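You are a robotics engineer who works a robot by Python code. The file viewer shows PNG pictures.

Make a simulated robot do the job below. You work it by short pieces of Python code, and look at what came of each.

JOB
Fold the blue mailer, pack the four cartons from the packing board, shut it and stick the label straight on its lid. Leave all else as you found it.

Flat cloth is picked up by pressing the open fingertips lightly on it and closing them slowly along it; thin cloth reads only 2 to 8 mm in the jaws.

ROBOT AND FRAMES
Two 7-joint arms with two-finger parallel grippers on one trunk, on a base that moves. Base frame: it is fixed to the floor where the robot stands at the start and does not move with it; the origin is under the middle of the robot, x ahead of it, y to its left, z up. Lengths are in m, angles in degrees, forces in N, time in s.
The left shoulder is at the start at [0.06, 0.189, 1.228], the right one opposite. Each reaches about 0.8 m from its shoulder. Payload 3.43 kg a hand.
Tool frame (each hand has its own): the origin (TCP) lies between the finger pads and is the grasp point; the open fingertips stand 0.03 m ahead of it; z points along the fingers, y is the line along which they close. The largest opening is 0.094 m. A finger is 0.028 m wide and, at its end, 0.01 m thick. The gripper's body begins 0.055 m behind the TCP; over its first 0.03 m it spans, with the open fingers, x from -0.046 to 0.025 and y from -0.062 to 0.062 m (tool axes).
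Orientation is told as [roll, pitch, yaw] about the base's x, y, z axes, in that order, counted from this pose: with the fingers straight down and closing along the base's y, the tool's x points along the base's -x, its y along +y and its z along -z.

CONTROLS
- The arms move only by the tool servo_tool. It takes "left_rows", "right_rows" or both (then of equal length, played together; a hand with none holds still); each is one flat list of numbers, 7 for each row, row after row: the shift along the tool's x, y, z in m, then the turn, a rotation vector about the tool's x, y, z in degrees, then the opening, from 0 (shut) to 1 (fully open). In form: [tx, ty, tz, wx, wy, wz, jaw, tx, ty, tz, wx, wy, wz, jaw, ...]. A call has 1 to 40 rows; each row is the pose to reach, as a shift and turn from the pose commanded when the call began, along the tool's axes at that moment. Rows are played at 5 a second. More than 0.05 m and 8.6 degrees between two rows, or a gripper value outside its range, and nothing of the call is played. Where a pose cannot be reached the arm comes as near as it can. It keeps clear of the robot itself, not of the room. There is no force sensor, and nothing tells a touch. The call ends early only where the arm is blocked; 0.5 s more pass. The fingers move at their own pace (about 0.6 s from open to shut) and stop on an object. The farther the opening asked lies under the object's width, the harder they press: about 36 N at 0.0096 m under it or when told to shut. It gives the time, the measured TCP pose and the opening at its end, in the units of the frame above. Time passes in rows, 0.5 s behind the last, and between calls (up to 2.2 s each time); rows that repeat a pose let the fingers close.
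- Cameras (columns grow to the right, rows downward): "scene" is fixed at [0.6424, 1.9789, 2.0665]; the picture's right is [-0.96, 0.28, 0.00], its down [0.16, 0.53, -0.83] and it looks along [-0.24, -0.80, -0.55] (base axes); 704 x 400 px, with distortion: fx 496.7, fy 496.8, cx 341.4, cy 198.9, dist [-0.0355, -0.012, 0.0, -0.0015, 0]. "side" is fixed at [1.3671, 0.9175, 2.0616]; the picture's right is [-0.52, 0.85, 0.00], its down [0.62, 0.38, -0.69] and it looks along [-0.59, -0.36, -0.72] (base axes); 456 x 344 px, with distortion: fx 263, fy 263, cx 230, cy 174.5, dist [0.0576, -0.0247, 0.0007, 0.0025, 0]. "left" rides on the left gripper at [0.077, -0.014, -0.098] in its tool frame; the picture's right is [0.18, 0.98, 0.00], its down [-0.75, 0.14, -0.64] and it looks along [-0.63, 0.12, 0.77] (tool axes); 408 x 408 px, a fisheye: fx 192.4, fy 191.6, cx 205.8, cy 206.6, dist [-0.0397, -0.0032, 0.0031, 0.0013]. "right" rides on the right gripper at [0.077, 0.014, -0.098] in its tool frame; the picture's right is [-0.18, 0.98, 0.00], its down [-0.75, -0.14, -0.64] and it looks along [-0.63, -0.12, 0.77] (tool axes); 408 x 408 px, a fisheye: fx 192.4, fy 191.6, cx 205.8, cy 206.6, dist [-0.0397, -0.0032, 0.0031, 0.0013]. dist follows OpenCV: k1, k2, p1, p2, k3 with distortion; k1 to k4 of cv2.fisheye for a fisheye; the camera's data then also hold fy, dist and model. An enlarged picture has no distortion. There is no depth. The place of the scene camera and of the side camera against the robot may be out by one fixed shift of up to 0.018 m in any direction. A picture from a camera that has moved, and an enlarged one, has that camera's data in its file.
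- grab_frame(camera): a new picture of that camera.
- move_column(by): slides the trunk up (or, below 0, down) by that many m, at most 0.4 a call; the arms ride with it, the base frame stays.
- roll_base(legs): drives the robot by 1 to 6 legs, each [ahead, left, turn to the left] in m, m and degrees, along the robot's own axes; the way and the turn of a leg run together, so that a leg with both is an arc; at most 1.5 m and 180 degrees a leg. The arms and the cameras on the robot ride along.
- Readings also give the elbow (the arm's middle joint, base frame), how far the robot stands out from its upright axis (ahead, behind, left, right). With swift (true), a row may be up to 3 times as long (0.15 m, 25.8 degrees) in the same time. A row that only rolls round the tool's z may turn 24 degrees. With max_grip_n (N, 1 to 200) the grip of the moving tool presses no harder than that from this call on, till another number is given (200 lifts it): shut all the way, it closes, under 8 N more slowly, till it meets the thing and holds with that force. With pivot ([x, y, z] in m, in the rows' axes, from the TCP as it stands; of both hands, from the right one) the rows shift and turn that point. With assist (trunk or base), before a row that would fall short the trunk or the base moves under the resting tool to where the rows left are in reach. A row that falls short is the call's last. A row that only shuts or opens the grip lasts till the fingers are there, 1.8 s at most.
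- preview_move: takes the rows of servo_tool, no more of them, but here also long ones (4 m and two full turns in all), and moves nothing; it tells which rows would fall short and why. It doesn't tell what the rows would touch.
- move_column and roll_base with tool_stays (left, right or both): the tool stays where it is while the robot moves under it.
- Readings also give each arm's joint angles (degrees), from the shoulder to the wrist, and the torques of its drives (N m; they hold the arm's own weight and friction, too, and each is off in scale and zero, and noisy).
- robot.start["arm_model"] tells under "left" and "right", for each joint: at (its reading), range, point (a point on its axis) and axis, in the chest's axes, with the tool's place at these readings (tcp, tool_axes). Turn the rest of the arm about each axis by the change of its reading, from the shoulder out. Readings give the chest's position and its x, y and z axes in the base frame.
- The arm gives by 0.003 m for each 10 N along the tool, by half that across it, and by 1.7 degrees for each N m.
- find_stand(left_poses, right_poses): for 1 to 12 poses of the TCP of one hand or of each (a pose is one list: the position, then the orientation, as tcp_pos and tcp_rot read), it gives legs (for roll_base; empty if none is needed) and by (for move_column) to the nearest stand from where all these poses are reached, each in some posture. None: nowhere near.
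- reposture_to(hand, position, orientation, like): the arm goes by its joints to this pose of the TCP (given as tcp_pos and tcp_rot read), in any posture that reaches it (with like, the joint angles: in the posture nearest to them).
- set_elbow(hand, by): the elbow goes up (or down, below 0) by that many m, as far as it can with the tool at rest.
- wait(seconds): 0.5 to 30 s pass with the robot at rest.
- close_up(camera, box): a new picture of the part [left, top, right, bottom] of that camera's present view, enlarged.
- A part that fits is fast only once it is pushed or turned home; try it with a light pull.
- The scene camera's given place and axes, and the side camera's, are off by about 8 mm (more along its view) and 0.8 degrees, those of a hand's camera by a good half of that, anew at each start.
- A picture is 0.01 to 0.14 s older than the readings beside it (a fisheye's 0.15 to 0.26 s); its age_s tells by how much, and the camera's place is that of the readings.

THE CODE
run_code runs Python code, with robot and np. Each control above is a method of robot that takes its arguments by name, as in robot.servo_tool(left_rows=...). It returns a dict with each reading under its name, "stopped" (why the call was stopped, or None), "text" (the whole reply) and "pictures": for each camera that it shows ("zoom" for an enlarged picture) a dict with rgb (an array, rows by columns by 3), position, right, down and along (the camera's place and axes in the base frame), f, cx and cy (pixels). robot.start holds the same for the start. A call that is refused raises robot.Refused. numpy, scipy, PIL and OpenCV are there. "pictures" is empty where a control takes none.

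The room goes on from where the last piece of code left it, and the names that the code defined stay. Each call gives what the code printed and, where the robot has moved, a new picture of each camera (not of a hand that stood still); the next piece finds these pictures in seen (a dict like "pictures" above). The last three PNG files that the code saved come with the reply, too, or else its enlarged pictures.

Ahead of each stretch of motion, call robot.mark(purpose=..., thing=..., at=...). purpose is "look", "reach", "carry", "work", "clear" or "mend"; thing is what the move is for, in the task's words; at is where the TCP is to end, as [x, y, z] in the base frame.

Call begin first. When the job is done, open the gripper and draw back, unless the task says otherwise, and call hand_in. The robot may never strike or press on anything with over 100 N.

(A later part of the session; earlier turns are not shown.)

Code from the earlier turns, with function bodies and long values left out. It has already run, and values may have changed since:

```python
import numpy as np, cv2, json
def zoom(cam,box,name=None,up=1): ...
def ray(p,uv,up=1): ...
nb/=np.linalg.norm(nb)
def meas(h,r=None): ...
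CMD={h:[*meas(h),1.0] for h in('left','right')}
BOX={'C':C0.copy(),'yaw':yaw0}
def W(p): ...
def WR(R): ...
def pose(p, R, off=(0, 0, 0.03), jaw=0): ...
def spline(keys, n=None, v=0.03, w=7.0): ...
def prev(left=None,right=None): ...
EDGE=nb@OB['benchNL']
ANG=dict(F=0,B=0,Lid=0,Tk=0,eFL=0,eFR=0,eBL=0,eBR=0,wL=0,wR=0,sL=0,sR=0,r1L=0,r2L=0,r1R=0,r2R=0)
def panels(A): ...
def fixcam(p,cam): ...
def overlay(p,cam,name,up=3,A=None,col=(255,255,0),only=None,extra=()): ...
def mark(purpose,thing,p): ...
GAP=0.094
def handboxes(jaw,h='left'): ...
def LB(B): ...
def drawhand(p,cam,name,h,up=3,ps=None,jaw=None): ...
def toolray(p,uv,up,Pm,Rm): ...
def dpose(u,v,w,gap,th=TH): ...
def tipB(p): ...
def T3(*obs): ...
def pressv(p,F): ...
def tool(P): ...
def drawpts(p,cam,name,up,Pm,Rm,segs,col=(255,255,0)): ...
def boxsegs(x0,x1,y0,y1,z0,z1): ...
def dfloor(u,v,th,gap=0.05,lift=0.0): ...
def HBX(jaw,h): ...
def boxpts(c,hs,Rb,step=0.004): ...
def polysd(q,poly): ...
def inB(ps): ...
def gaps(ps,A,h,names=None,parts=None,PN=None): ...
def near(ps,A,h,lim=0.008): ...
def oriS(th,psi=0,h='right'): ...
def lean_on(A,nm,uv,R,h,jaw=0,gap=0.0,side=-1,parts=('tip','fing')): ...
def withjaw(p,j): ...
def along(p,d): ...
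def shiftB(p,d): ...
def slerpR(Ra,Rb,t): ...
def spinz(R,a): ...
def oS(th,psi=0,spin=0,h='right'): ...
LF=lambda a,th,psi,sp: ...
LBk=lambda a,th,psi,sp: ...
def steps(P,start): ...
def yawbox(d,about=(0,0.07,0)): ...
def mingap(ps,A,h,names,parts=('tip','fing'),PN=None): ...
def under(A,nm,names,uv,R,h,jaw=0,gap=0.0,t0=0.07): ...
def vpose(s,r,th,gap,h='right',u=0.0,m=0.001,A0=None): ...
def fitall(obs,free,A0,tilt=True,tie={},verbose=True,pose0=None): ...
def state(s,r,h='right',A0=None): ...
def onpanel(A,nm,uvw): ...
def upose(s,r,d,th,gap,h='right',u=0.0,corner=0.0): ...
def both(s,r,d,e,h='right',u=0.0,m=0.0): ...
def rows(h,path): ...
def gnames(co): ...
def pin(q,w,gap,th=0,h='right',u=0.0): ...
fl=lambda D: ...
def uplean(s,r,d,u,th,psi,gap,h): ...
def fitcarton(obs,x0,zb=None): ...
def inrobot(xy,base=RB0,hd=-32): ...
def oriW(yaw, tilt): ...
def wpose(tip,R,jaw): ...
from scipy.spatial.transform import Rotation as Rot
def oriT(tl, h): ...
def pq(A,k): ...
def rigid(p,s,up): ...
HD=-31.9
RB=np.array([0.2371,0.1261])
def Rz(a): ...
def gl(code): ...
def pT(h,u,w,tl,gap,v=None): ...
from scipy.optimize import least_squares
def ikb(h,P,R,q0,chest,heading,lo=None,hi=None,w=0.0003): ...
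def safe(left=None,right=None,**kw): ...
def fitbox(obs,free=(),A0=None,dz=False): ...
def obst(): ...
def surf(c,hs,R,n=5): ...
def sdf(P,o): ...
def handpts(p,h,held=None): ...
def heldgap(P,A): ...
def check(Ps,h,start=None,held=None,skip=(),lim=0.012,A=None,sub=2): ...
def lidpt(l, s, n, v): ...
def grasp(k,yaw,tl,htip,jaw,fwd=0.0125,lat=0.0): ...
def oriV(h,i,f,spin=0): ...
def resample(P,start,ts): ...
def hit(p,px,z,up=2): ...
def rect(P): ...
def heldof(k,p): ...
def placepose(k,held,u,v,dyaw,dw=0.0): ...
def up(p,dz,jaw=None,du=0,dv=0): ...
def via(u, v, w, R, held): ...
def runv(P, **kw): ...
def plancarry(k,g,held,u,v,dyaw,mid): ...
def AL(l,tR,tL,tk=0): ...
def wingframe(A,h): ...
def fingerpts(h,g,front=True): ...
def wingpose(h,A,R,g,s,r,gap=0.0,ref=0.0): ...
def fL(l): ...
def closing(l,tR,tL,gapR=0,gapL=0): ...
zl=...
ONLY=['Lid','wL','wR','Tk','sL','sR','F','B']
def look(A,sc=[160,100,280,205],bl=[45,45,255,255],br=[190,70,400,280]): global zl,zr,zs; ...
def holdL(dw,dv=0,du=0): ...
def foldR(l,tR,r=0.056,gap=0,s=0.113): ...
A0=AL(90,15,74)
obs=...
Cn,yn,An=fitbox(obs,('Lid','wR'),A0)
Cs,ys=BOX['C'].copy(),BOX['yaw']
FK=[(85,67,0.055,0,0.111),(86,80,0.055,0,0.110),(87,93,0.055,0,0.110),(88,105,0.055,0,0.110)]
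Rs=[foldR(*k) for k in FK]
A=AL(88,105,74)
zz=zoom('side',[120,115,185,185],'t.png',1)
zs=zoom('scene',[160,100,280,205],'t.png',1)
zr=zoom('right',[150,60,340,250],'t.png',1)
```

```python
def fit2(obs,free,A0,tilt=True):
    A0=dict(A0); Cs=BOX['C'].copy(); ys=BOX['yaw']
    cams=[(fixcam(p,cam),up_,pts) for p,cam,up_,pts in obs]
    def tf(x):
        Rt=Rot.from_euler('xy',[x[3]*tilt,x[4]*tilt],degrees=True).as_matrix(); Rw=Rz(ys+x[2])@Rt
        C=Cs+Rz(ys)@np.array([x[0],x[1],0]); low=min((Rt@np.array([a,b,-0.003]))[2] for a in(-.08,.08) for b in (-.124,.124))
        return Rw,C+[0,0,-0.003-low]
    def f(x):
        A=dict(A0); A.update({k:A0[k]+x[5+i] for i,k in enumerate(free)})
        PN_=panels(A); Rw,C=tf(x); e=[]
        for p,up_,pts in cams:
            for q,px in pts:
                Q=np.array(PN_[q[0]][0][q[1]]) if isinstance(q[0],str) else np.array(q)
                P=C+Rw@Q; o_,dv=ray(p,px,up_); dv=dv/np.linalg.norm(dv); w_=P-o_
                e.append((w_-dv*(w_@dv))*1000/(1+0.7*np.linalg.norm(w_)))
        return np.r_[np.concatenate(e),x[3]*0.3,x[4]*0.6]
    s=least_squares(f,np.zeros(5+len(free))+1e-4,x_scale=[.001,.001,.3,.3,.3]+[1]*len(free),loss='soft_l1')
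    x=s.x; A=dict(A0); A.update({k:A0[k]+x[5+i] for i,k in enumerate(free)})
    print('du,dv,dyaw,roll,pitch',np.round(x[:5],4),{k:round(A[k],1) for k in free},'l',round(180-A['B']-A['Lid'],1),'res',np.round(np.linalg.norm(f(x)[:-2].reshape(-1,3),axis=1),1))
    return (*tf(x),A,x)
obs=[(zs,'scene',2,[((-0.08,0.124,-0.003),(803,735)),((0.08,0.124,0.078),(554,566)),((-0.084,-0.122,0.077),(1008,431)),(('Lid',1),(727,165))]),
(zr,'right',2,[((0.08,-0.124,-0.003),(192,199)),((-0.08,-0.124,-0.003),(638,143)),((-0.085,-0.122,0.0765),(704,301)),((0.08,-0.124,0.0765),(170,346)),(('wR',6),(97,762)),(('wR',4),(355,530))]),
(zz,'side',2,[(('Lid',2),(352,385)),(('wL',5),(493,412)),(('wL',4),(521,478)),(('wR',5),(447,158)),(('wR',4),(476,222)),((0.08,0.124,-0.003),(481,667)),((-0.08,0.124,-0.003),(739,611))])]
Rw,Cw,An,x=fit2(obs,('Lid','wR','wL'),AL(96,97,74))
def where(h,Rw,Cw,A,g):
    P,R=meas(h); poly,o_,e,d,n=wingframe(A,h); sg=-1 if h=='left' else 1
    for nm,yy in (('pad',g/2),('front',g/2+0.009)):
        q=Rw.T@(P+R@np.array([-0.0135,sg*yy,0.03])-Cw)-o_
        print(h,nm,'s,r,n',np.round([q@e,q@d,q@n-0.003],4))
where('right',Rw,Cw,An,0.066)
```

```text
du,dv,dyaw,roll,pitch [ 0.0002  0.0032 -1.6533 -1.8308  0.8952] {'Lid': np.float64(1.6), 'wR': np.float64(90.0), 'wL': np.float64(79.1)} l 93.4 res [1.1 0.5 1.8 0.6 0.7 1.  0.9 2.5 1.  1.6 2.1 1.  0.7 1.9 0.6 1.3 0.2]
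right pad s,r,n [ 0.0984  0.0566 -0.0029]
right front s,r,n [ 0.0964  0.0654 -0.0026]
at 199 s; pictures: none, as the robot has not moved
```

```python
EK=[(98,84,0.06,0,0.103),(103,74,0.056,0,0.108),(106,62,0.053,0,0.112),(107,50,0.05,0,0.113),(107,42,0.05,0.004,0.113)]
Rs=[foldR(*k) for k in EK]
piv=W((0.08,0.124,0)); dy=-31.3-BOX['yaw']+0.5
def mv(p,s):
    Rr=Rz(dy*s); return (piv+Rr@(p[0]-piv)+nb*0.021*s,Rr@p[1],p[2])
hl=holdL(-0.005,0.001)
ss=[0.12,0.37,0.63,0.88,1.0]
Ls=[CMD['left']]*3+[hl]*2+[mv(hl,s) for s in ss]; Rs=Rs+[mv(Rs[-1],s) for s in ss]
Cnew=mv((BOX['C'],np.eye(3),0),1)[0]; print('inside',Cnew@nb-EDGE-0.005,inrobot(Cnew[:2],RB,HD),steps(Rs,CMD['right']))
mark('mend','blue mailer: square it on the bench',Ls[-1])
r=safe(Ls,Rs)
if r is not None:
    BOX['C']=Cnew; BOX['yaw']+=dy-0.5
A=AL(104,45,75)
zz=zoom('side',[115,110,180,180],'t.png',1); zs=zoom('scene',[160,100,280,205],'t.png',1); zr=zoom('right',[150,60,340,250],'t.png',1); zl=zoom('left',[130,70,350,290],'t.png',1)
overlay(zr,'right','b.png',2,A,only=ONLY); overlay(zs,'scene','c.png',2,A,only=ONLY); overlay(zl,'left','a.png',2,A,only=ONLY)
```

```text
inside 0.11561067132594766 [0.4184 0.002 ] (np.float64(0.022557349549518012), np.float64(2.2506024513366527))
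left tip(B) [-0.0081  0.0973  0.0854] err mm [-1.3  0.5  4.6] deg 0.2 gap 0.0636 q [9.9, 20.8, 55.1, 88.0, 61.2, 40.3, -155.2] tq [0.65, -7.85, -5.8, -1.56, 0.61, -0.74, -0.29]
right tip(B) [ 0.1963 -0.1512  0.1975] err mm [-0.5  0.   2.3] deg 0.3 gap 0.0657 q [9.3, 34.8, 20.5, 77.9, 36.9, 47.4, -128.2] tq [0.14, -14.92, -9.52, -3.9, 0.38, 0.11, -0.02]
t 201.1 stopped None chest [0.2382, 0.1275, 1.238] [0.2371, 0.1262, -31.9]
at 201 s; pictures: scene, right, left, side, b.png, c.png, a.png
```

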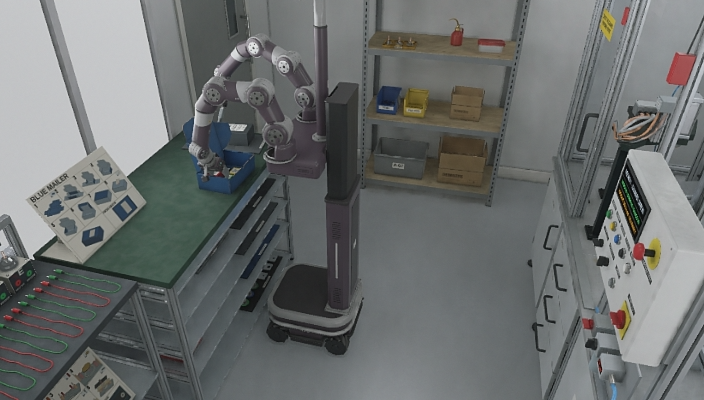

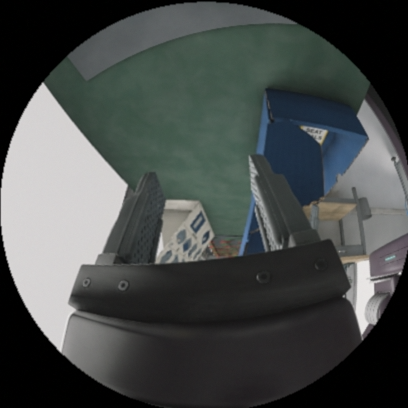

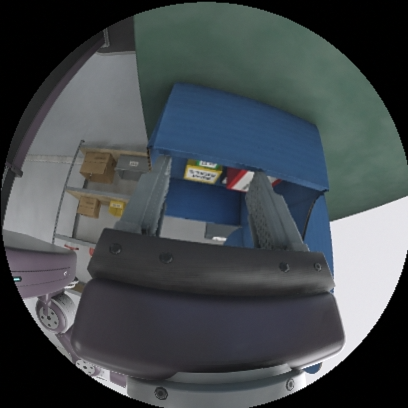

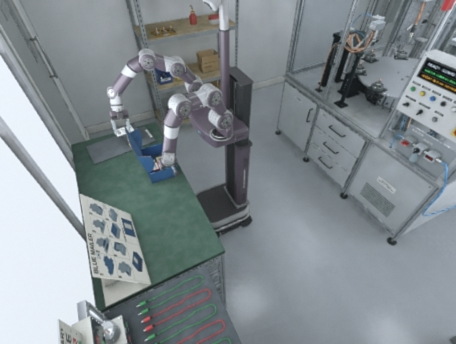

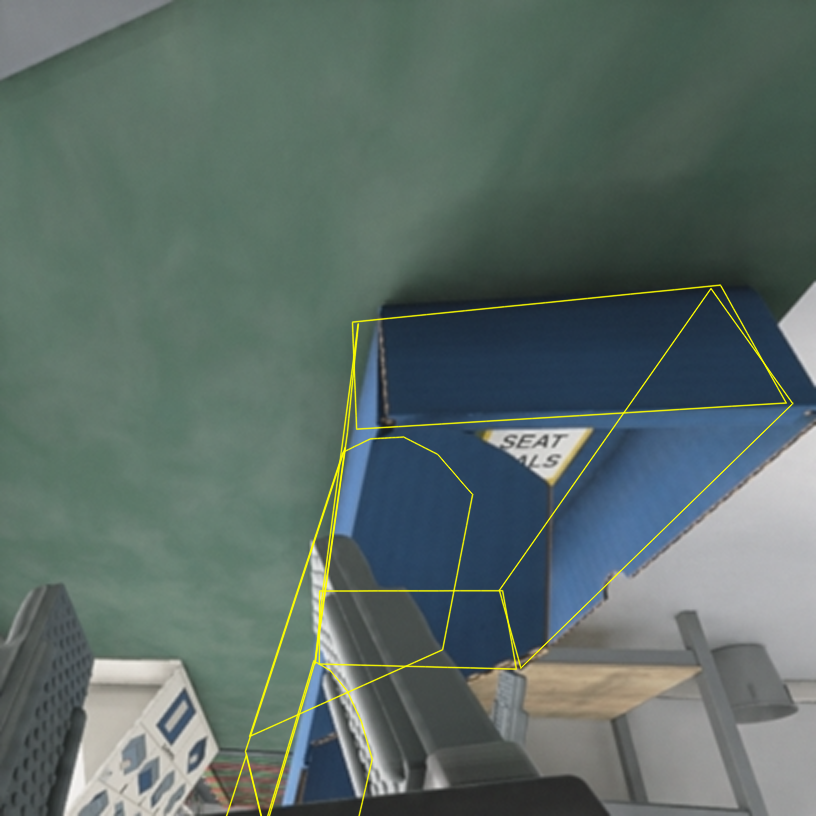

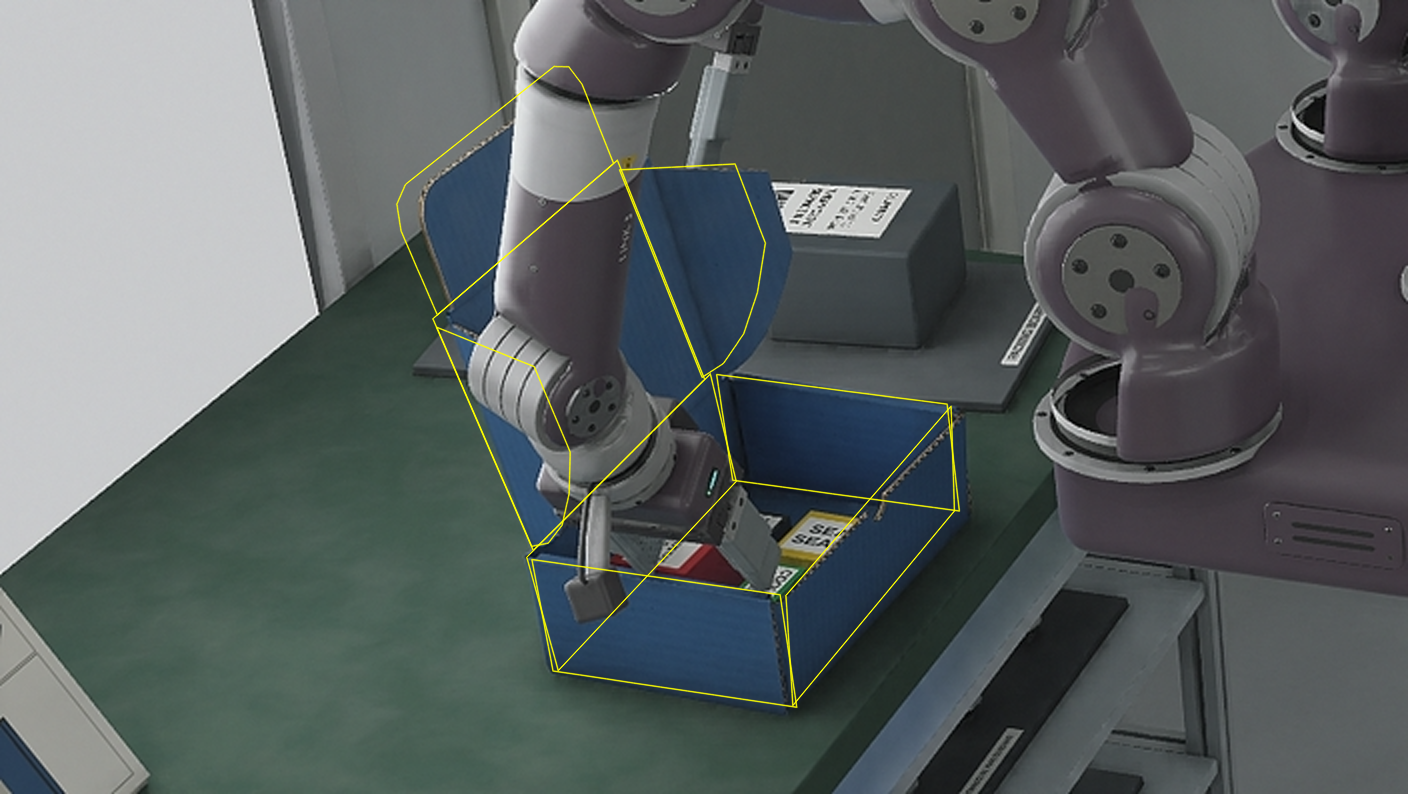

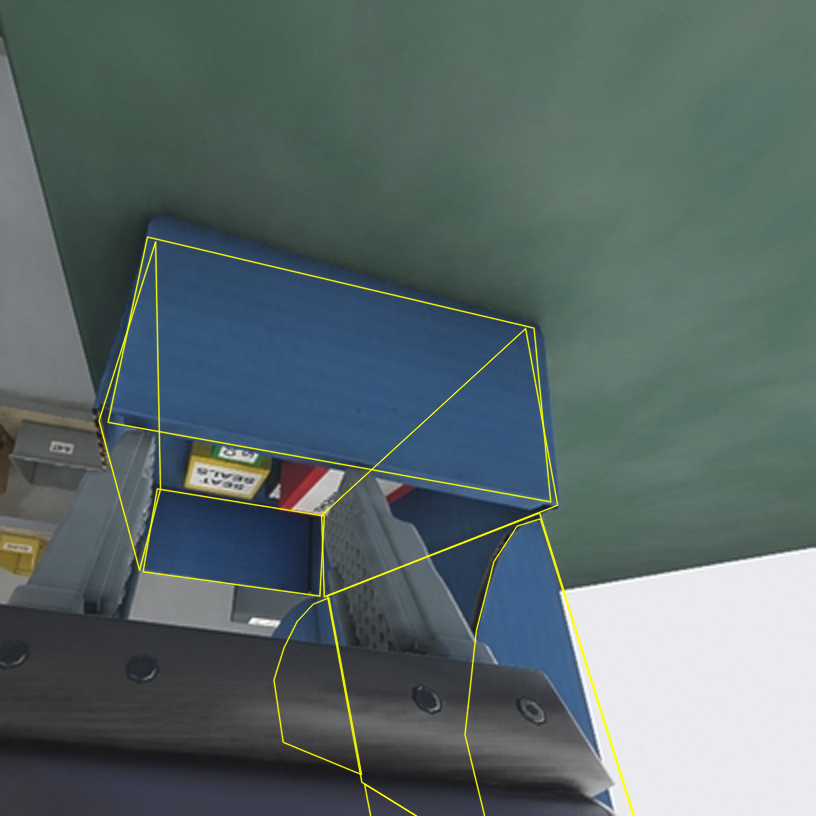

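```python
obs=[(zs,'scene',2,[((-0.08,0.124,-0.003),(790,712)),((0.08,0.124,0.078),(528,557)),((-0.084,-0.122,0.077),(962,411)),((-0.08,-0.124,-0.003),(970,520)),(('wR',5),(768,173)),(('wR',4),(792,250)),(('Lid',2),(449,322))]),
(zr,'right',2,[((0.08,-0.124,-0.003),(383,304)),((-0.08,-0.124,-0.003),(752,286)),(('wR',4),(551,485)),(('wR',5),(547,648))]),
(zl,'left',2,[((-0.08,0.124,-0.003),(156,213)),((0.08,0.124,-0.003),(538,324)),((-0.085,0.122,0.0765),(95,408)),(('wL',3),(480,597))])]
Rw,Cw,An,x=fit2(obs,('Lid','wR'),AL(102,50,75))
BOX['C']=np.r_[Cw[:2],0.8638]; BOX['yaw']+=x[2]; ANG.update(An)
print(BOX,'inside',BOX['C']@nb-EDGE-0.005,inrobot(BOX['C'][:2],RB,HD))
where('right',Rw,Cw,An,0.066)
overlay(zr,'right','b.png',2,An,only=ONLY); overlay(zs,'scene','c.png',2,An,only=ONLY); overlay(zz,'side','a.png',2,An,only=ONLY)
```

```text
du,dv,dyaw,roll,pitch [-0.0052  0.0022 -3.5107 -0.0821  0.3308] {'Lid': np.float64(-4.4), 'wR': np.float64(45.8)} l 99.4 res [1.4 0.2 1.  1.3 1.1 0.8 1.9 1.  1.9 0.9 0.2 1.  0.6 0.4 7. ]
{'C': array([ 0.59  , -0.0887,  0.8638]), 'yaw': np.float64(-34.81073165205909)} inside 0.11039215104511696 [0.4132 0.0041]
right pad s,r,n [0.1231 0.0189 0.0302]
right front s,r,n [0.1199 0.0254 0.0247]
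at 201 s; pictures: b.png, c.png, a.png
```

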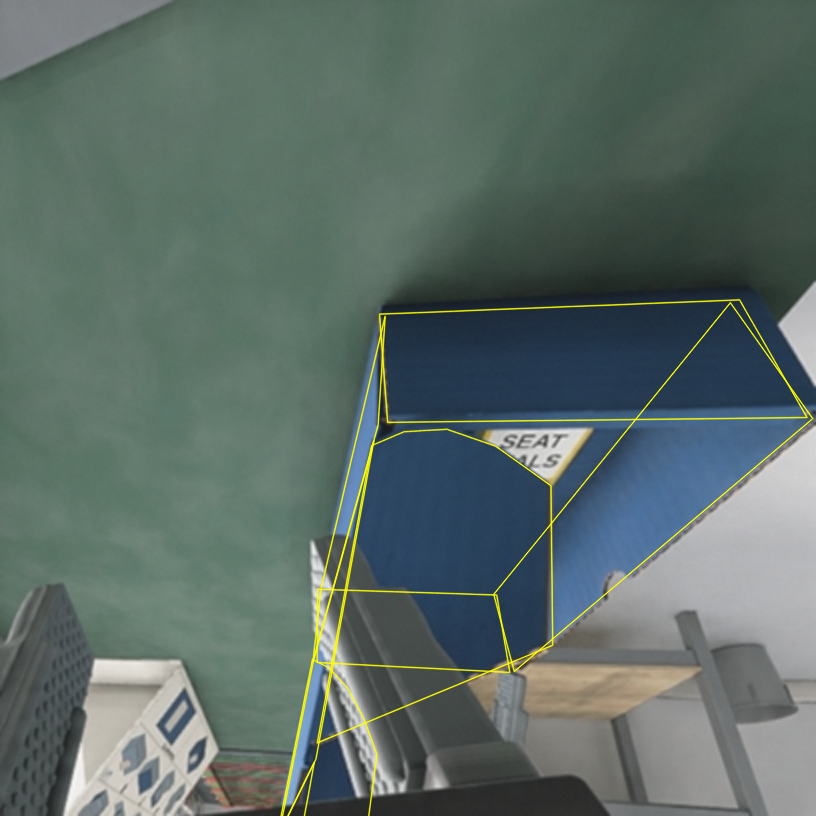

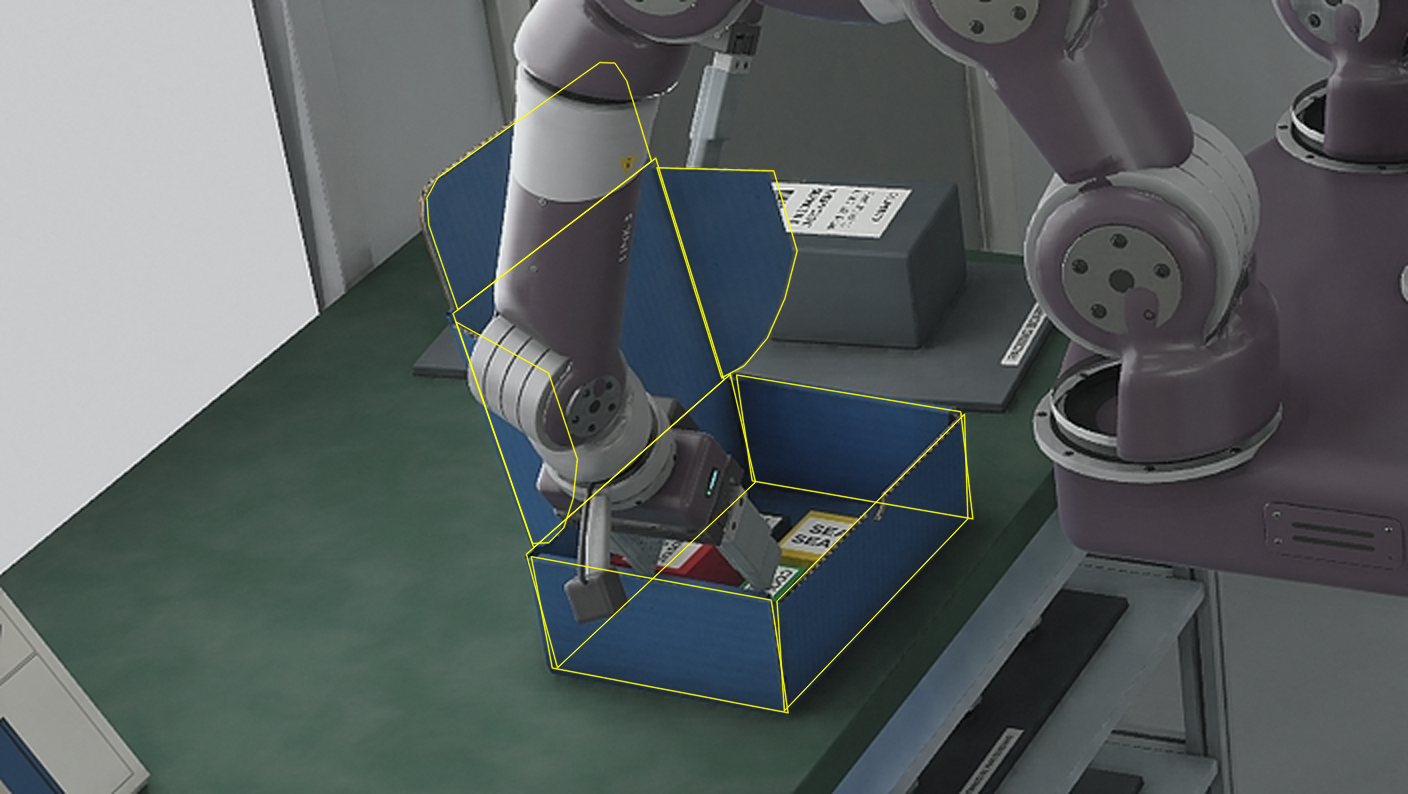

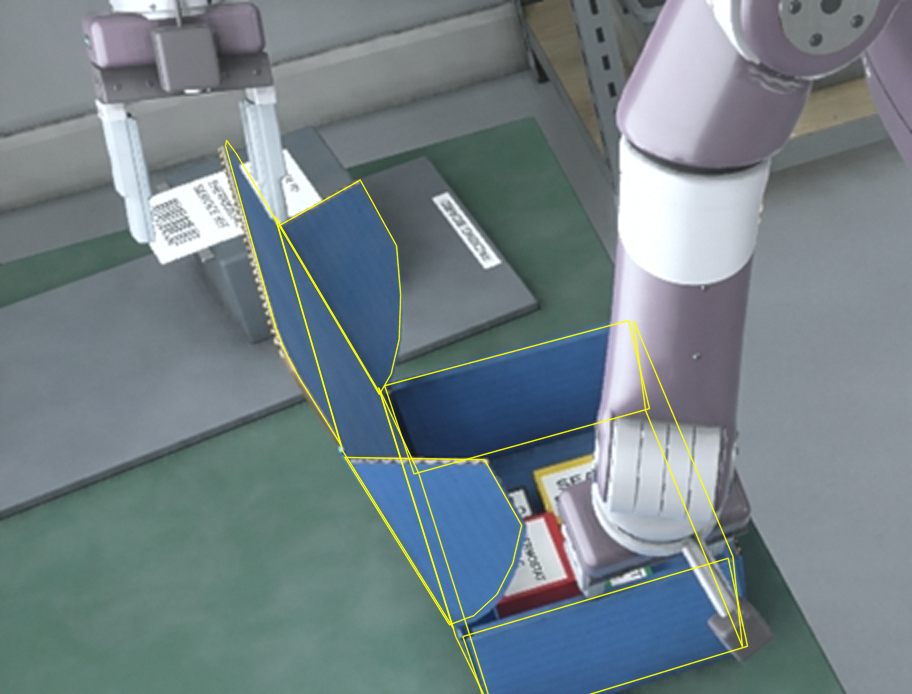

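```python
def closing(l,tR,tL,gapR=-0.0025,gapL=-0.0025):
    A=AL(l,tR,tL); iR=float(np.interp(tR,[10,90],[22,29])); fR=float(np.interp(l,[44,93,105],[2,8,10]))
    return wingpose('left',A,oriV('left',35,fL(l)),0.064,0.112,0.040,gapL),wingpose('right',A,oriV('right',iR,fR),0.066,0.112,0.049,gapR,ref=0.009)
KF=[(99.4,45.8,75.5),(99,55,85),(98.5,65,92),(97,75,99),(95,85,106),(92,93,113),(88,100,118),(83,103,120),(77,103,120),(71,103,120),(65,103,120),(59,103,120),(53,103,120),(48,103,120),(44,103,120)]
CL=[closing(*k) for k in KF]
Lp,Rp=closing(*KF[0],gapR=0.003,gapL=0.004)
c0=CMD['left']
kk=[c0,up(c0,0.016,dv=0.004),holdL(0.04,0.032,0.006),pose((0.04,0.182,0.15),oriV('left',35,6),jaw=0.064/GAP),up(Lp,-0.004,dv=0.016,du=-0.008),Lp]
Ls=spline(kk,v=0.028); Rs=[CMD['right']]*(len(Ls)-4)+spline([CMD['right'],up(Rp,0,du=0.006,dv=-0.005),Rp],n=4)
ck=check(Ls[1:],'left',start=Ls[0],lim=0.014,sub=3); print(len(Ls),ck); print(check(Rs[-4:],'right',lim=0.012,sub=3))
print(prev(Ls+[c[0] for c in CL],Rs+[c[1] for c in CL]))
if min(v[0] for k,v in ck.items() if k.startswith('wL'))>0.0035:
    mark('reach','blue mailer: lid wings',Lp); r=safe(Ls,Rs)
    mark('work','blue mailer: press both lid wings in',CL[6][1]); r=safe([c[0] for c in CL[:6]],[c[1] for c in CL[:6]])
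def look4(A,bl=[100,60,300,260],br=[140,50,340,250],three=('left','right','scene')):
    global zl,zr,zs,zz
    zl=zoom('left',bl,'t.png',1); zr=zoom('right',br,'t.png',1); zs=zoom('scene',[160,100,280,205],'t.png',1); zz=zoom('side',[112,115,192,195],'t.png',1)
    D={'left':zl,'right':zr,'scene':zs,'side':zz}
    for cam,nm in zip(three,('a.png','b.png','c.png')): overlay(D[cam],cam,nm,2,A,only=ONLY)
look4(AL(*KF[5]))
```

```text
9 {'wL/tip': (0.0036, 7)}
{'wR/tip': (0.0031, 3), 'wR/fing': (0.0091, 3)}
every row is in reach
left tip(B) [0.0982 0.1414 0.1915] err mm [-1.8  0.9  0.5] deg 0.3 gap 0.0641 q [11.1, 26.6, 36.8, 73.3, 46.8, 54.1, -139.2] tq [1.17, -12.87, -8.26, -3.91, 0.85, 0.51, -0.3]
right tip(B) [ 0.1144 -0.163   0.1922] err mm [-0.2 -1.5 -1.2] deg 0.6 gap 0.0657 q [10.4, 27.5, 24.8, 86.4, 40.5, 43.1, -130.6] tq [-0.01, -12.75, -9.55, -3.94, 0.2, 0.24, 0.07]
t 203.4 stopped None chest [0.2386, 0.1269, 1.2372] [0.2371, 0.1262, -31.9]
left tip(B) [0.086  0.1058 0.1877] err mm [ 0.3 -0.8 -0. ] deg 0.1 gap 0.0642 q [6.9, 22.8, 39.8, 77.2, 50.3, 50.0, -139.9] tq [0.46, -11.75, -8.47, -3.73, 0.79, 0.5, -0.21]
right tip(B) [ 0.0804 -0.1222  0.1892] err mm [-2.5 -1.5 -0.4] deg 0.5 gap 0.0657 q [6.9, 22.5, 29.1, 92.1, 48.1, 41.2, -134.9] tq [-0.27, -11.93, -8.78, -3.4, 0.51, 0.47, 0.02]
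t 205.1 stopped None chest [0.2383, 0.127, 1.2372] [0.2371, 0.1262, -31.9]
at 205 s; pictures: scene, right, left, side, a.png, b.png, c.png
```

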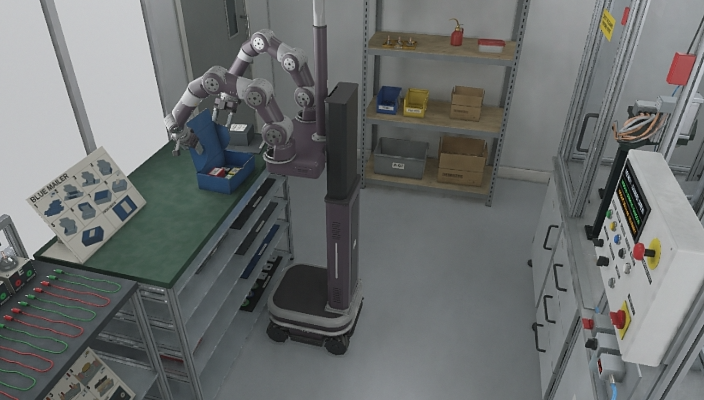

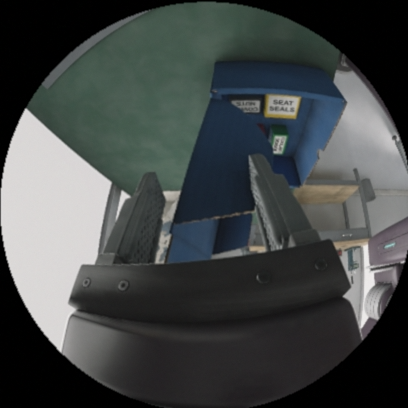

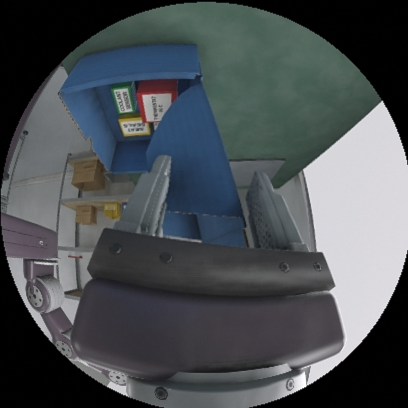

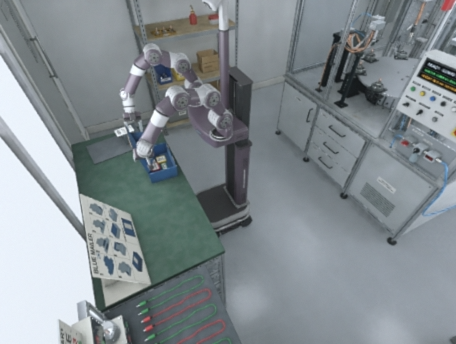

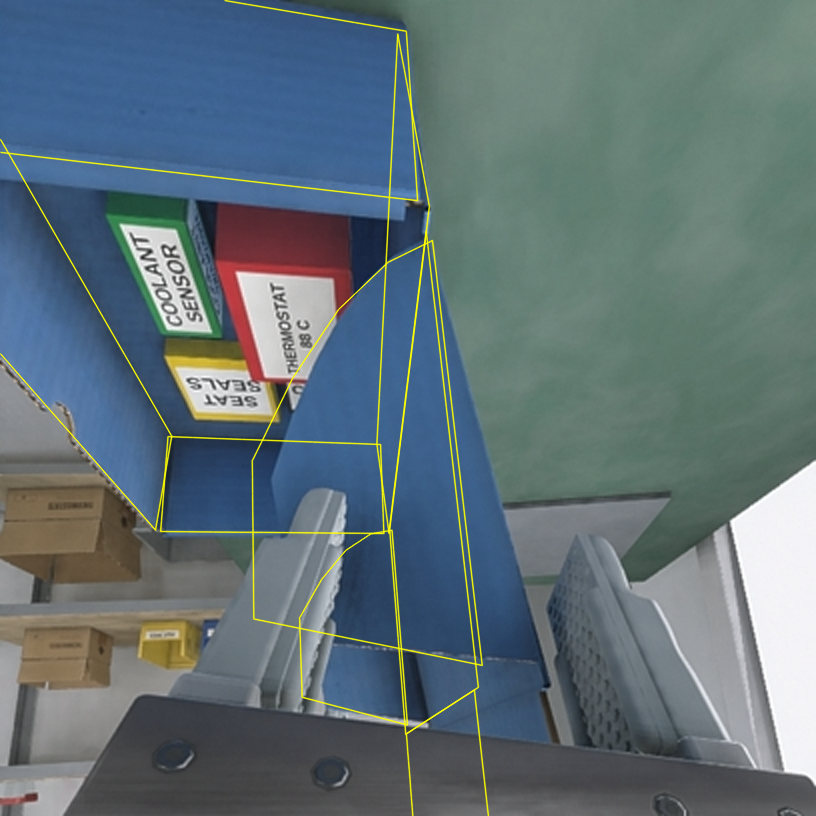

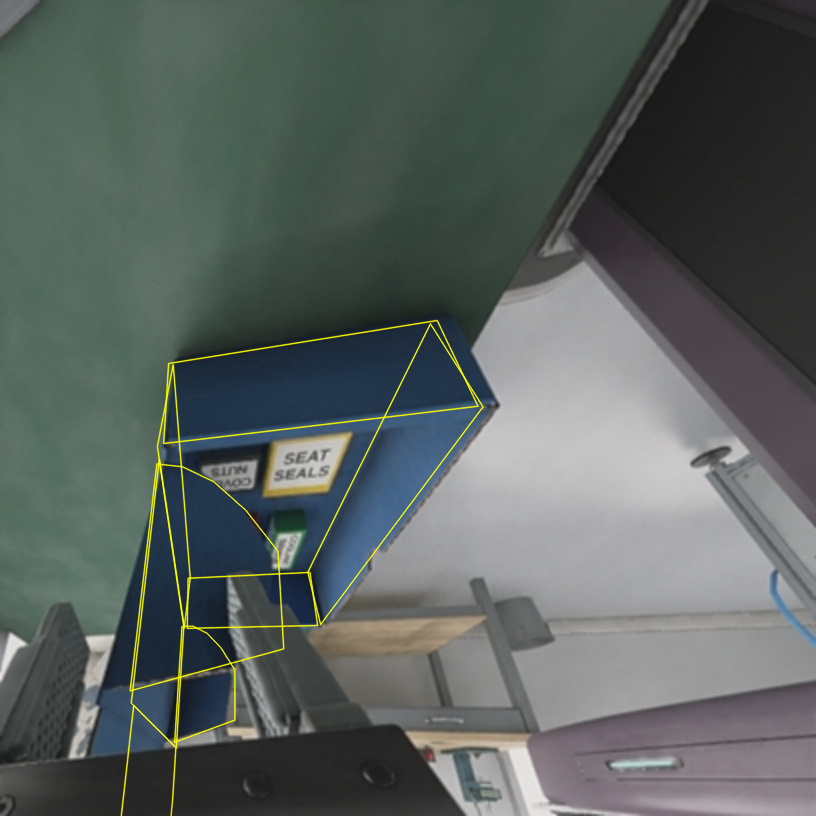

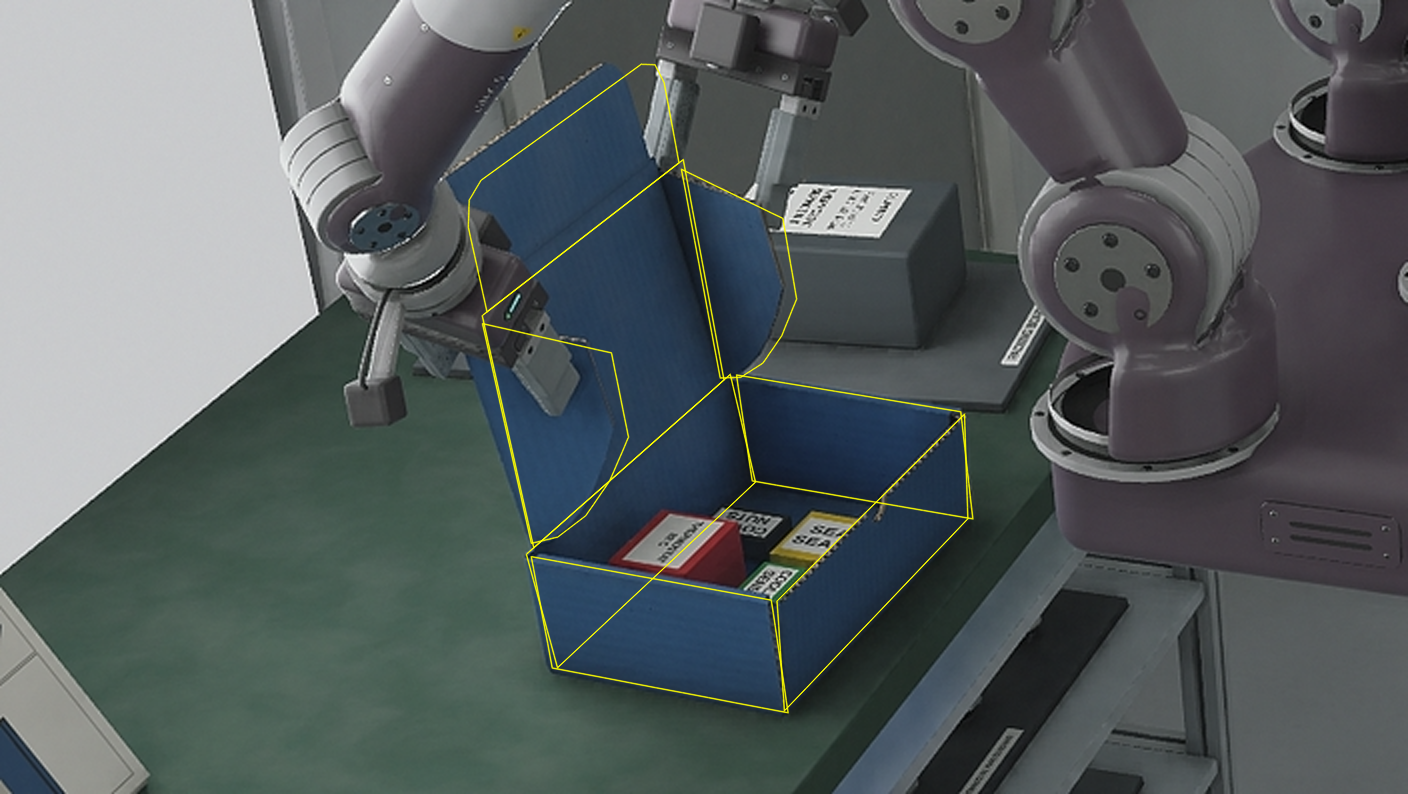

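```python
obs=[(zs,'scene',2,[((-0.08,0.124,-0.003),(789,712)),((0.08,0.124,0.078),(528,556)),((-0.084,-0.122,0.077),(962,411)),((-0.08,-0.124,-0.003),(970,520)),(('wR',5),(760,207)),(('wR',4),(785,284)),(('Lid',1),(653,157)),(('wL',5),(586,341)),(('wL',4),(612,428))]),
(zr,'right',2,[((0.08,-0.124,-0.003),(170,362)),((-0.08,-0.124,-0.003),(450,316)),((-0.085,-0.122,0.0765),(499,405)),(('wR',6),(103,691))]),
(zl,'left',2,[((0.08,0.124,-0.003),(402,22)),(('wL',4),(272,484)),(('wL',6),(538,661))])]
Rw,Cw,An,x=fit2(obs,('Lid','wR','wL'),AL(99,93,108))
where('right',Rw,Cw,An,0.066); where('left',Rw,Cw,An,0.064)
a=zoom('left',[130,120,210,200],'a.png',2); b=zoom('side',[125,135,165,175],'b.png',2)
```

```text
du,dv,dyaw,roll,pitch [-0.0024  0.0006 -0.3587 -0.4307 -0.3908] {'Lid': np.float64(-4.2), 'wR': np.float64(94.6), 'wL': np.float64(113.6)} l 99.2 res [1.6 0.4 2.  2.  0.7 0.4 1.7 0.6 1.2 1.9 2.2 0.8 1.2 1.  0.8 0.2]
right pad s,r,n [0.1046 0.0516 0.003 ]
right front s,r,n [0.102  0.0601 0.0038]
left pad s,r,n [ 0.1059  0.0504 -0.0002]
left front s,r,n [0.103  0.0582 0.0032]
at 205 s; pictures: a.png, b.png
```

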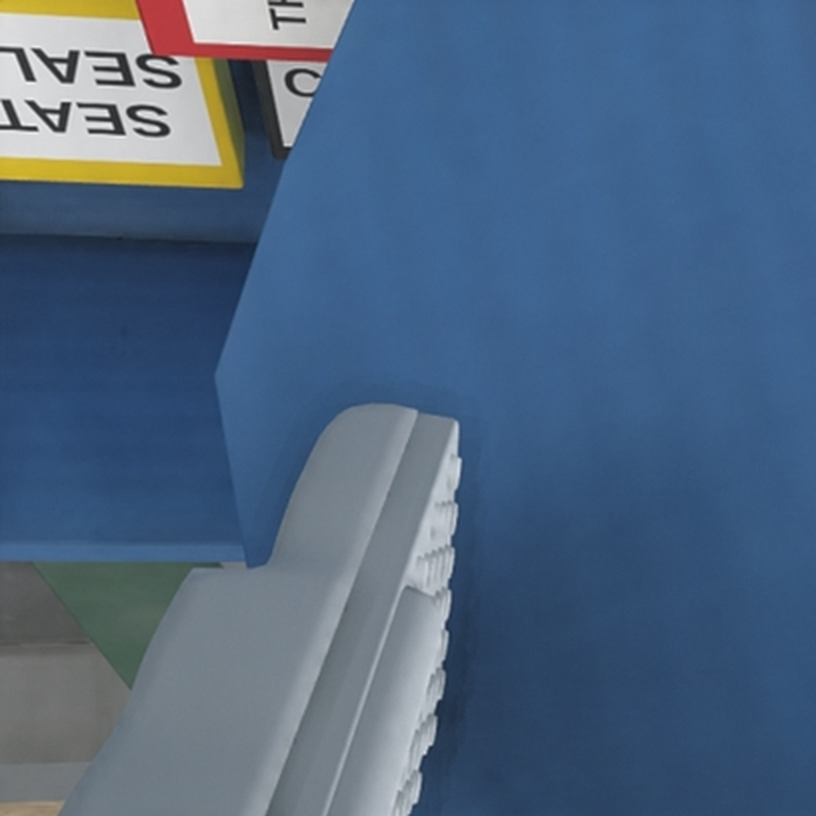

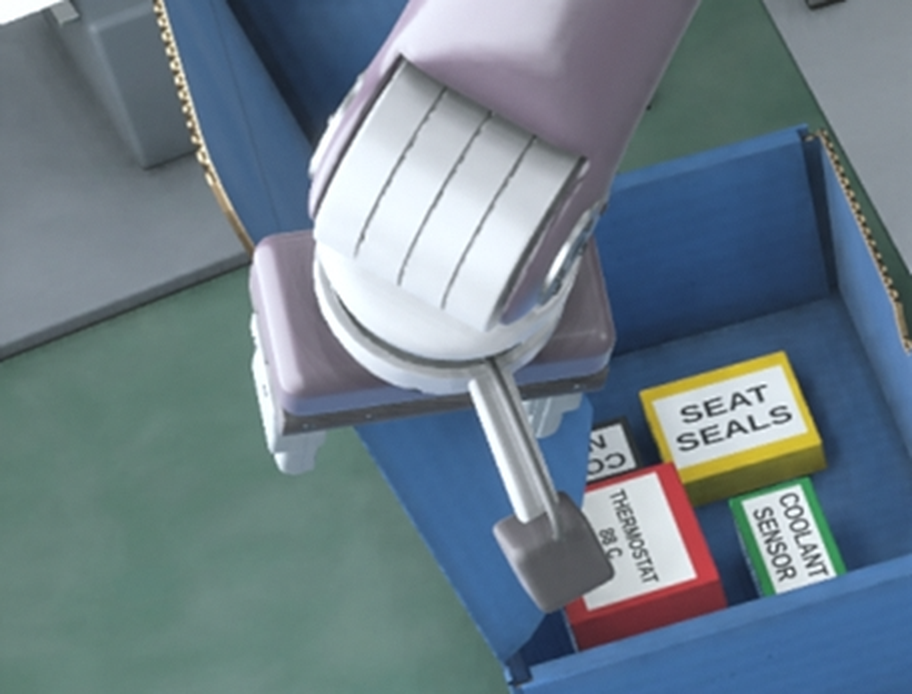

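```python
BOX['C']=np.r_[Cw[:2],0.8638]; BOX['yaw']+=x[2]; ANG.update(An)
def dense(h,g,front):
    sg=(-1 if h=='left' else 1)*(1 if front else -1); P=[]
    xs=np.linspace(-0.0135,0.0135,28)
    for z in np.arange(0.03,-0.06,-0.001):
        y0=g/2-(0.002 if z<0.005 else 0); y1=g/2+(0.009 if z>0.003 else 0.0155)
        for xx in (xs if z>0.0295 or abs(z-0.004)<0.0006 else xs[[0,-1]]):
            P+=[(xx,sg*y0,z),(xx,sg*y1,z)]
    return np.array(P)
def hook(h,l,R,g,s2,ov,gap=0.0):
    sv=1 if h=='left' else -1; sg=-sv
    a=np.radians(l); e=np.array([-np.cos(a),0,np.sin(a)]); ni=np.array([-np.sin(a),0,-np.cos(a)])
    hinge_=np.array(panels(AL(l,90,90))['Lid'][0][0])*[1,0,1]
    c=hinge_+e*s2+ni*0.04+np.array([0,sv*(0.112-ov),0])
    tcp=c-R@np.array([-0.0135,sg*g/2,0.03])
    Q=tcp+dense(h,g,False)@R.T-hinge_; s=Q@e
    m=((s<0.153)&(np.abs(Q[:,1])<0.1125))|((s<0.226)&(np.abs(Q[:,1])<0.107))
    k=np.argmax(np.where(m,Q@ni,-9)); sh=-0.003-gap-(Q[k]@ni)
    tcp=tcp+ni*sh; n=0.04+sh
    info=dict(n=round(n,4),th=round(90+np.degrees(np.arctan2(ov+0.0015,n)),1),s_rear=round(s[k],3),ov_rear=round(0.112-np.abs(Q[:,1]).min(),4))
    return (W(tcp),WR(R),g/GAP),info
def hooks(l,gL=0.044,gR=0.060,ovL=0.016,ovR=0.011):
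    sp=float(np.interp(l,[78,97],[-10,-2])); s2=float(np.interp(l,[44,97],[0.112,0.101]))
    a,ia=hook('left',l,oriV('left',35,fL(l),sp),gL,s2,ovL); b,ib=hook('right',l,oriV('right',30,float(np.interp(l,[44,93],[0,8])),sp),gR,s2,ovR)
    return a,b,ia,ib
for h in ('left','right'):
    p=(*meas(h),CMD[h][2]); print(h,tipB(p),{k:round(float(v),4) for k,v in gaps(p,ANG,h).items() if v<0.02})
LL=[97,93,88,83,77,71,65,59,53,48,44]
HK=[hooks(l) for l in LL]
for l,k in zip(LL,HK):
    A=AL(l,k[3]['th'],k[2]['th'])
    print(l,tipB(k[0]),{a:float(b) for a,b in k[2].items()},{n:round(float(v),4) for n,v in gaps(k[0],A,'left').items() if v<0.008 and ('gbox' in n or 'body' in n or 'fing' in n)})
    print('   ',tipB(k[1]),{a:float(b) for a,b in k[3].items()},{n:round(float(v),4) for n,v in gaps(k[1],A,'right').items() if v<0.008 and ('gbox' in n or 'body' in n or 'fing' in n)})
print(prev([k[0] for k in HK],[k[1] for k in HK]))
```

```text
left [0.0877 0.1057 0.1877] {'Lid/tip': 0.0035, 'Lid/fing': 0.0017, 'Tk/tip': 0.0065, 'Tk/fing': 0.0054, 'wL/tip': 0.0017, 'wL/fing': 0.0042}
right [ 0.0835 -0.1223  0.1892] {'Lid/tip': 0.0062, 'Lid/fing': 0.0107, 'Tk/tip': 0.0159, 'Tk/fing': 0.0161, 'wR/tip': 0.0017, 'wR/fing': 0.0098}
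97 [0.0901 0.1064 0.1775] {'n': 0.0297, 'th': 120.5, 's_rear': 0.138, 'ov_rear': 0.0175} {'Lid/fing': 0.0011, 'wL/fing': 0.0023}
    [ 0.0806 -0.1118  0.1809] {'n': 0.0469, 'th': 104.9, 's_rear': 0.139, 'ov_rear': 0.0131} {'Lid/fing': 0.0012, 'wR/fing': 0.0023}
93 [0.0813 0.1059 0.1773] {'n': 0.0316, 'th': 119.0, 's_rear': 0.138, 'ov_rear': 0.0188} {'Lid/fing': 0.0012, 'wL/fing': 0.0023}
    [ 0.0719 -0.111   0.1796] {'n': 0.0487, 'th': 104.4, 's_rear': 0.139, 'ov_rear': 0.0148} {'Lid/fing': 0.0013, 'wR/fing': 0.0026}
88 [0.0694 0.1052 0.1755] {'n': 0.0349, 'th': 116.7, 's_rear': 0.138, 'ov_rear': 0.0204} {'Lid/fing': 0.0013, 'wL/fing': 0.0023}
    [ 0.0603 -0.11    0.1764] {'n': 0.0516, 'th': 103.6, 's_rear': 0.139, 'ov_rear': 0.017} {'Lid/fing': 0.0014, 'wR/fing': 0.0027}
83 [0.0575 0.1045 0.1723] {'n': 0.0382, 'th': 114.6, 's_rear': 0.138, 'ov_rear': 0.022} {'Lid/fing': 0.0014, 'wL/fing': 0.0023}
    [ 0.0488 -0.109   0.1719] {'n': 0.0547, 'th': 102.9, 's_rear': 0.129, 'ov_rear': 0.0192} {'Lid/fing': 0.0014, 'wR/fing': 0.0027}
77 [0.0452 0.1038 0.167 ] {'n': 0.0405, 'th': 113.3, 's_rear': 0.105, 'ov_rear': 0.0235} {'Lid/fing': 0.002, 'wL/fing': 0.0037}
    [ 0.0375 -0.108   0.1651] {'n': 0.0563, 'th': 102.5, 's_rear': 0.102, 'ov_rear': 0.0214} {'Lid/fing': 0.0026, 'Tk/gbox': 0.0035, 'wR/fing': 0.0044}
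71 [0.0358 0.1038 0.1605] {'n': 0.0401, 'th': 113.6, 's_rear': 0.1, 'ov_rear': 0.0235} {'Lid/fing': 0.0048, 'wL/fing': 0.006}
    [ 0.0289 -0.108   0.1572] {'n': 0.0555, 'th': 102.7, 's_rear': 0.097, 'ov_rear': 0.0214} {'Lid/fing': 0.0054, 'Tk/gbox': 0.0051, 'wR/fing': 0.0068}
65 [0.0285 0.1038 0.1538] {'n': 0.0378, 'th': 114.8, 's_rear': 0.08, 'ov_rear': 0.0235} {}
    [ 0.0222 -0.108   0.1489] {'n': 0.0534, 'th': 103.2, 's_rear': 0.078, 'ov_rear': 0.0214} {'Tk/gbox': 0.0069}
59 [0.0231 0.1038 0.1473] {'n': 0.0339, 'th': 117.3, 's_rear': 0.076, 'ov_rear': 0.0235} {}
    [ 0.0177 -0.108   0.1411] {'n': 0.0494, 'th': 104.2, 's_rear': 0.073, 'ov_rear': 0.0214} {}
53 [0.0184 0.1038 0.141 ] {'n': 0.0295, 'th': 120.7, 's_rear': 0.073, 'ov_rear': 0.0235} {'wL/fing': 0.0066}
    [ 0.0142 -0.108   0.1337] {'n': 0.0446, 'th': 105.6, 's_rear': 0.068, 'ov_rear': 0.0214} {}
48 [0.015  0.1038 0.1359] {'n': 0.0253, 'th': 124.6, 's_rear': 0.071, 'ov_rear': 0.0235} {'Lid/fing': 0.0066, 'wL/fing': 0.0042}
    [ 0.012  -0.108   0.1278] {'n': 0.0401, 'th': 107.3, 's_rear': 0.064, 'ov_rear': 0.0214} {}
44 [0.0125 0.1038 0.1319] {'n': 0.0218, 'th': 128.8, 's_rear': 0.069, 'ov_rear': 0.0235} {'Lid/fing': 0.003, 'wL/fing': 0.0019}
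    [ 0.0105 -0.108   0.1233] {'n': 0.0362, 'th': 109.1, 's_rear': 0.062, 'ov_rear': 0.0214} {'wR/fing': 0.0071}
every row is in reach
at 205 s; pictures: scene, side
```

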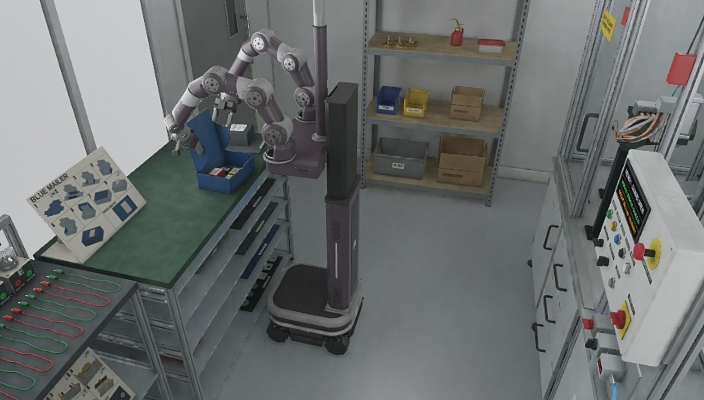

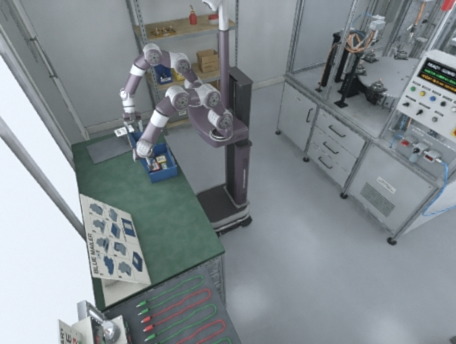

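```python
def hooks(l,gL=0.047,gR=0.060,ovL=None,ovR=0.012,gap=0):
    sp=float(np.interp(l,[78,97],[-10,-3])); s2=float(np.interp(l,[44,97],[0.112,0.101]))
    ovL=float(np.interp(l,[44,65],[0.013,0.017])) if ovL is None else ovL
    a,ia=hook('left',l,oriV('left',35,fL(l),sp),gL,s2,ovL,gap); b,ib=hook('right',l,oriV('right',34,float(np.interp(l,[44,93],[0,9])),sp),gR,s2,ovR,gap)
    return a,b,ia,ib
HK=[hooks(l) for l in LL]
k0=hooks(99.2,gL=0.064,gR=0.066,gap=0.0025,ovL=0.017)
print(tipB(k0[0]),k0[2],tipB(k0[1]),k0[3])
Ls=[k0[0]]+[k[0] for k in HK]; Rs=[k0[1]]+[k[1] for k in HK]
print(steps(Ls,CMD['left']),steps(Rs,CMD['right']),prev(Ls,Rs))
mark('work','blue mailer: draw the lid down',Rs[-1])
r=safe(Ls[:6],Rs[:6],max_grip_n=12)
look4(AL(77,HK[4][3]['th'],HK[4][2]['th']),bl=[90,40,300,250],br=[120,40,330,250])
```

```text
[0.091  0.1047 0.1825] {'n': np.float64(0.0429), 'th': np.float64(113.3), 's_rear': np.float64(0.15), 'ov_rear': np.float64(0.0201)} [ 0.0873 -0.1097  0.183 ] {'n': np.float64(0.0476), 'th': np.float64(105.8), 's_rear': np.float64(0.144), 'ov_rear': np.float64(0.0153)}
(np.float64(0.013128648625353434), np.float64(3.418871291429728)) (np.float64(0.013243355840314315), np.float64(6.046426676656999)) every row is in reach
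left tip(B) [0.0447 0.1019 0.1667] err mm [ 0.9 -0.7  0.1] deg 0.0 gap 0.0495 q [7.1, 17.8, 47.9, 80.2, 51.0, 48.1, -152.4] tq [-0.55, -10.17, -7.5, -2.84, 0.5, 0.72, -0.18]
right tip(B) [ 0.0379 -0.1079  0.1648] err mm [ 0.3 -1.3 -0.3] deg 0.5 gap 0.0601 q [8.0, 19.4, 37.2, 97.3, 60.6, 40.7, -159.3] tq [-1.09, -11.83, -8.63, -2.22, 0.27, 0.77, 0.06]
t 206.7 stopped None chest [0.2395, 0.1265, 1.2406] [0.2371, 0.1262, -31.9]
at 207 s; pictures: scene, right, left, side, a.png, b.png, c.png
```

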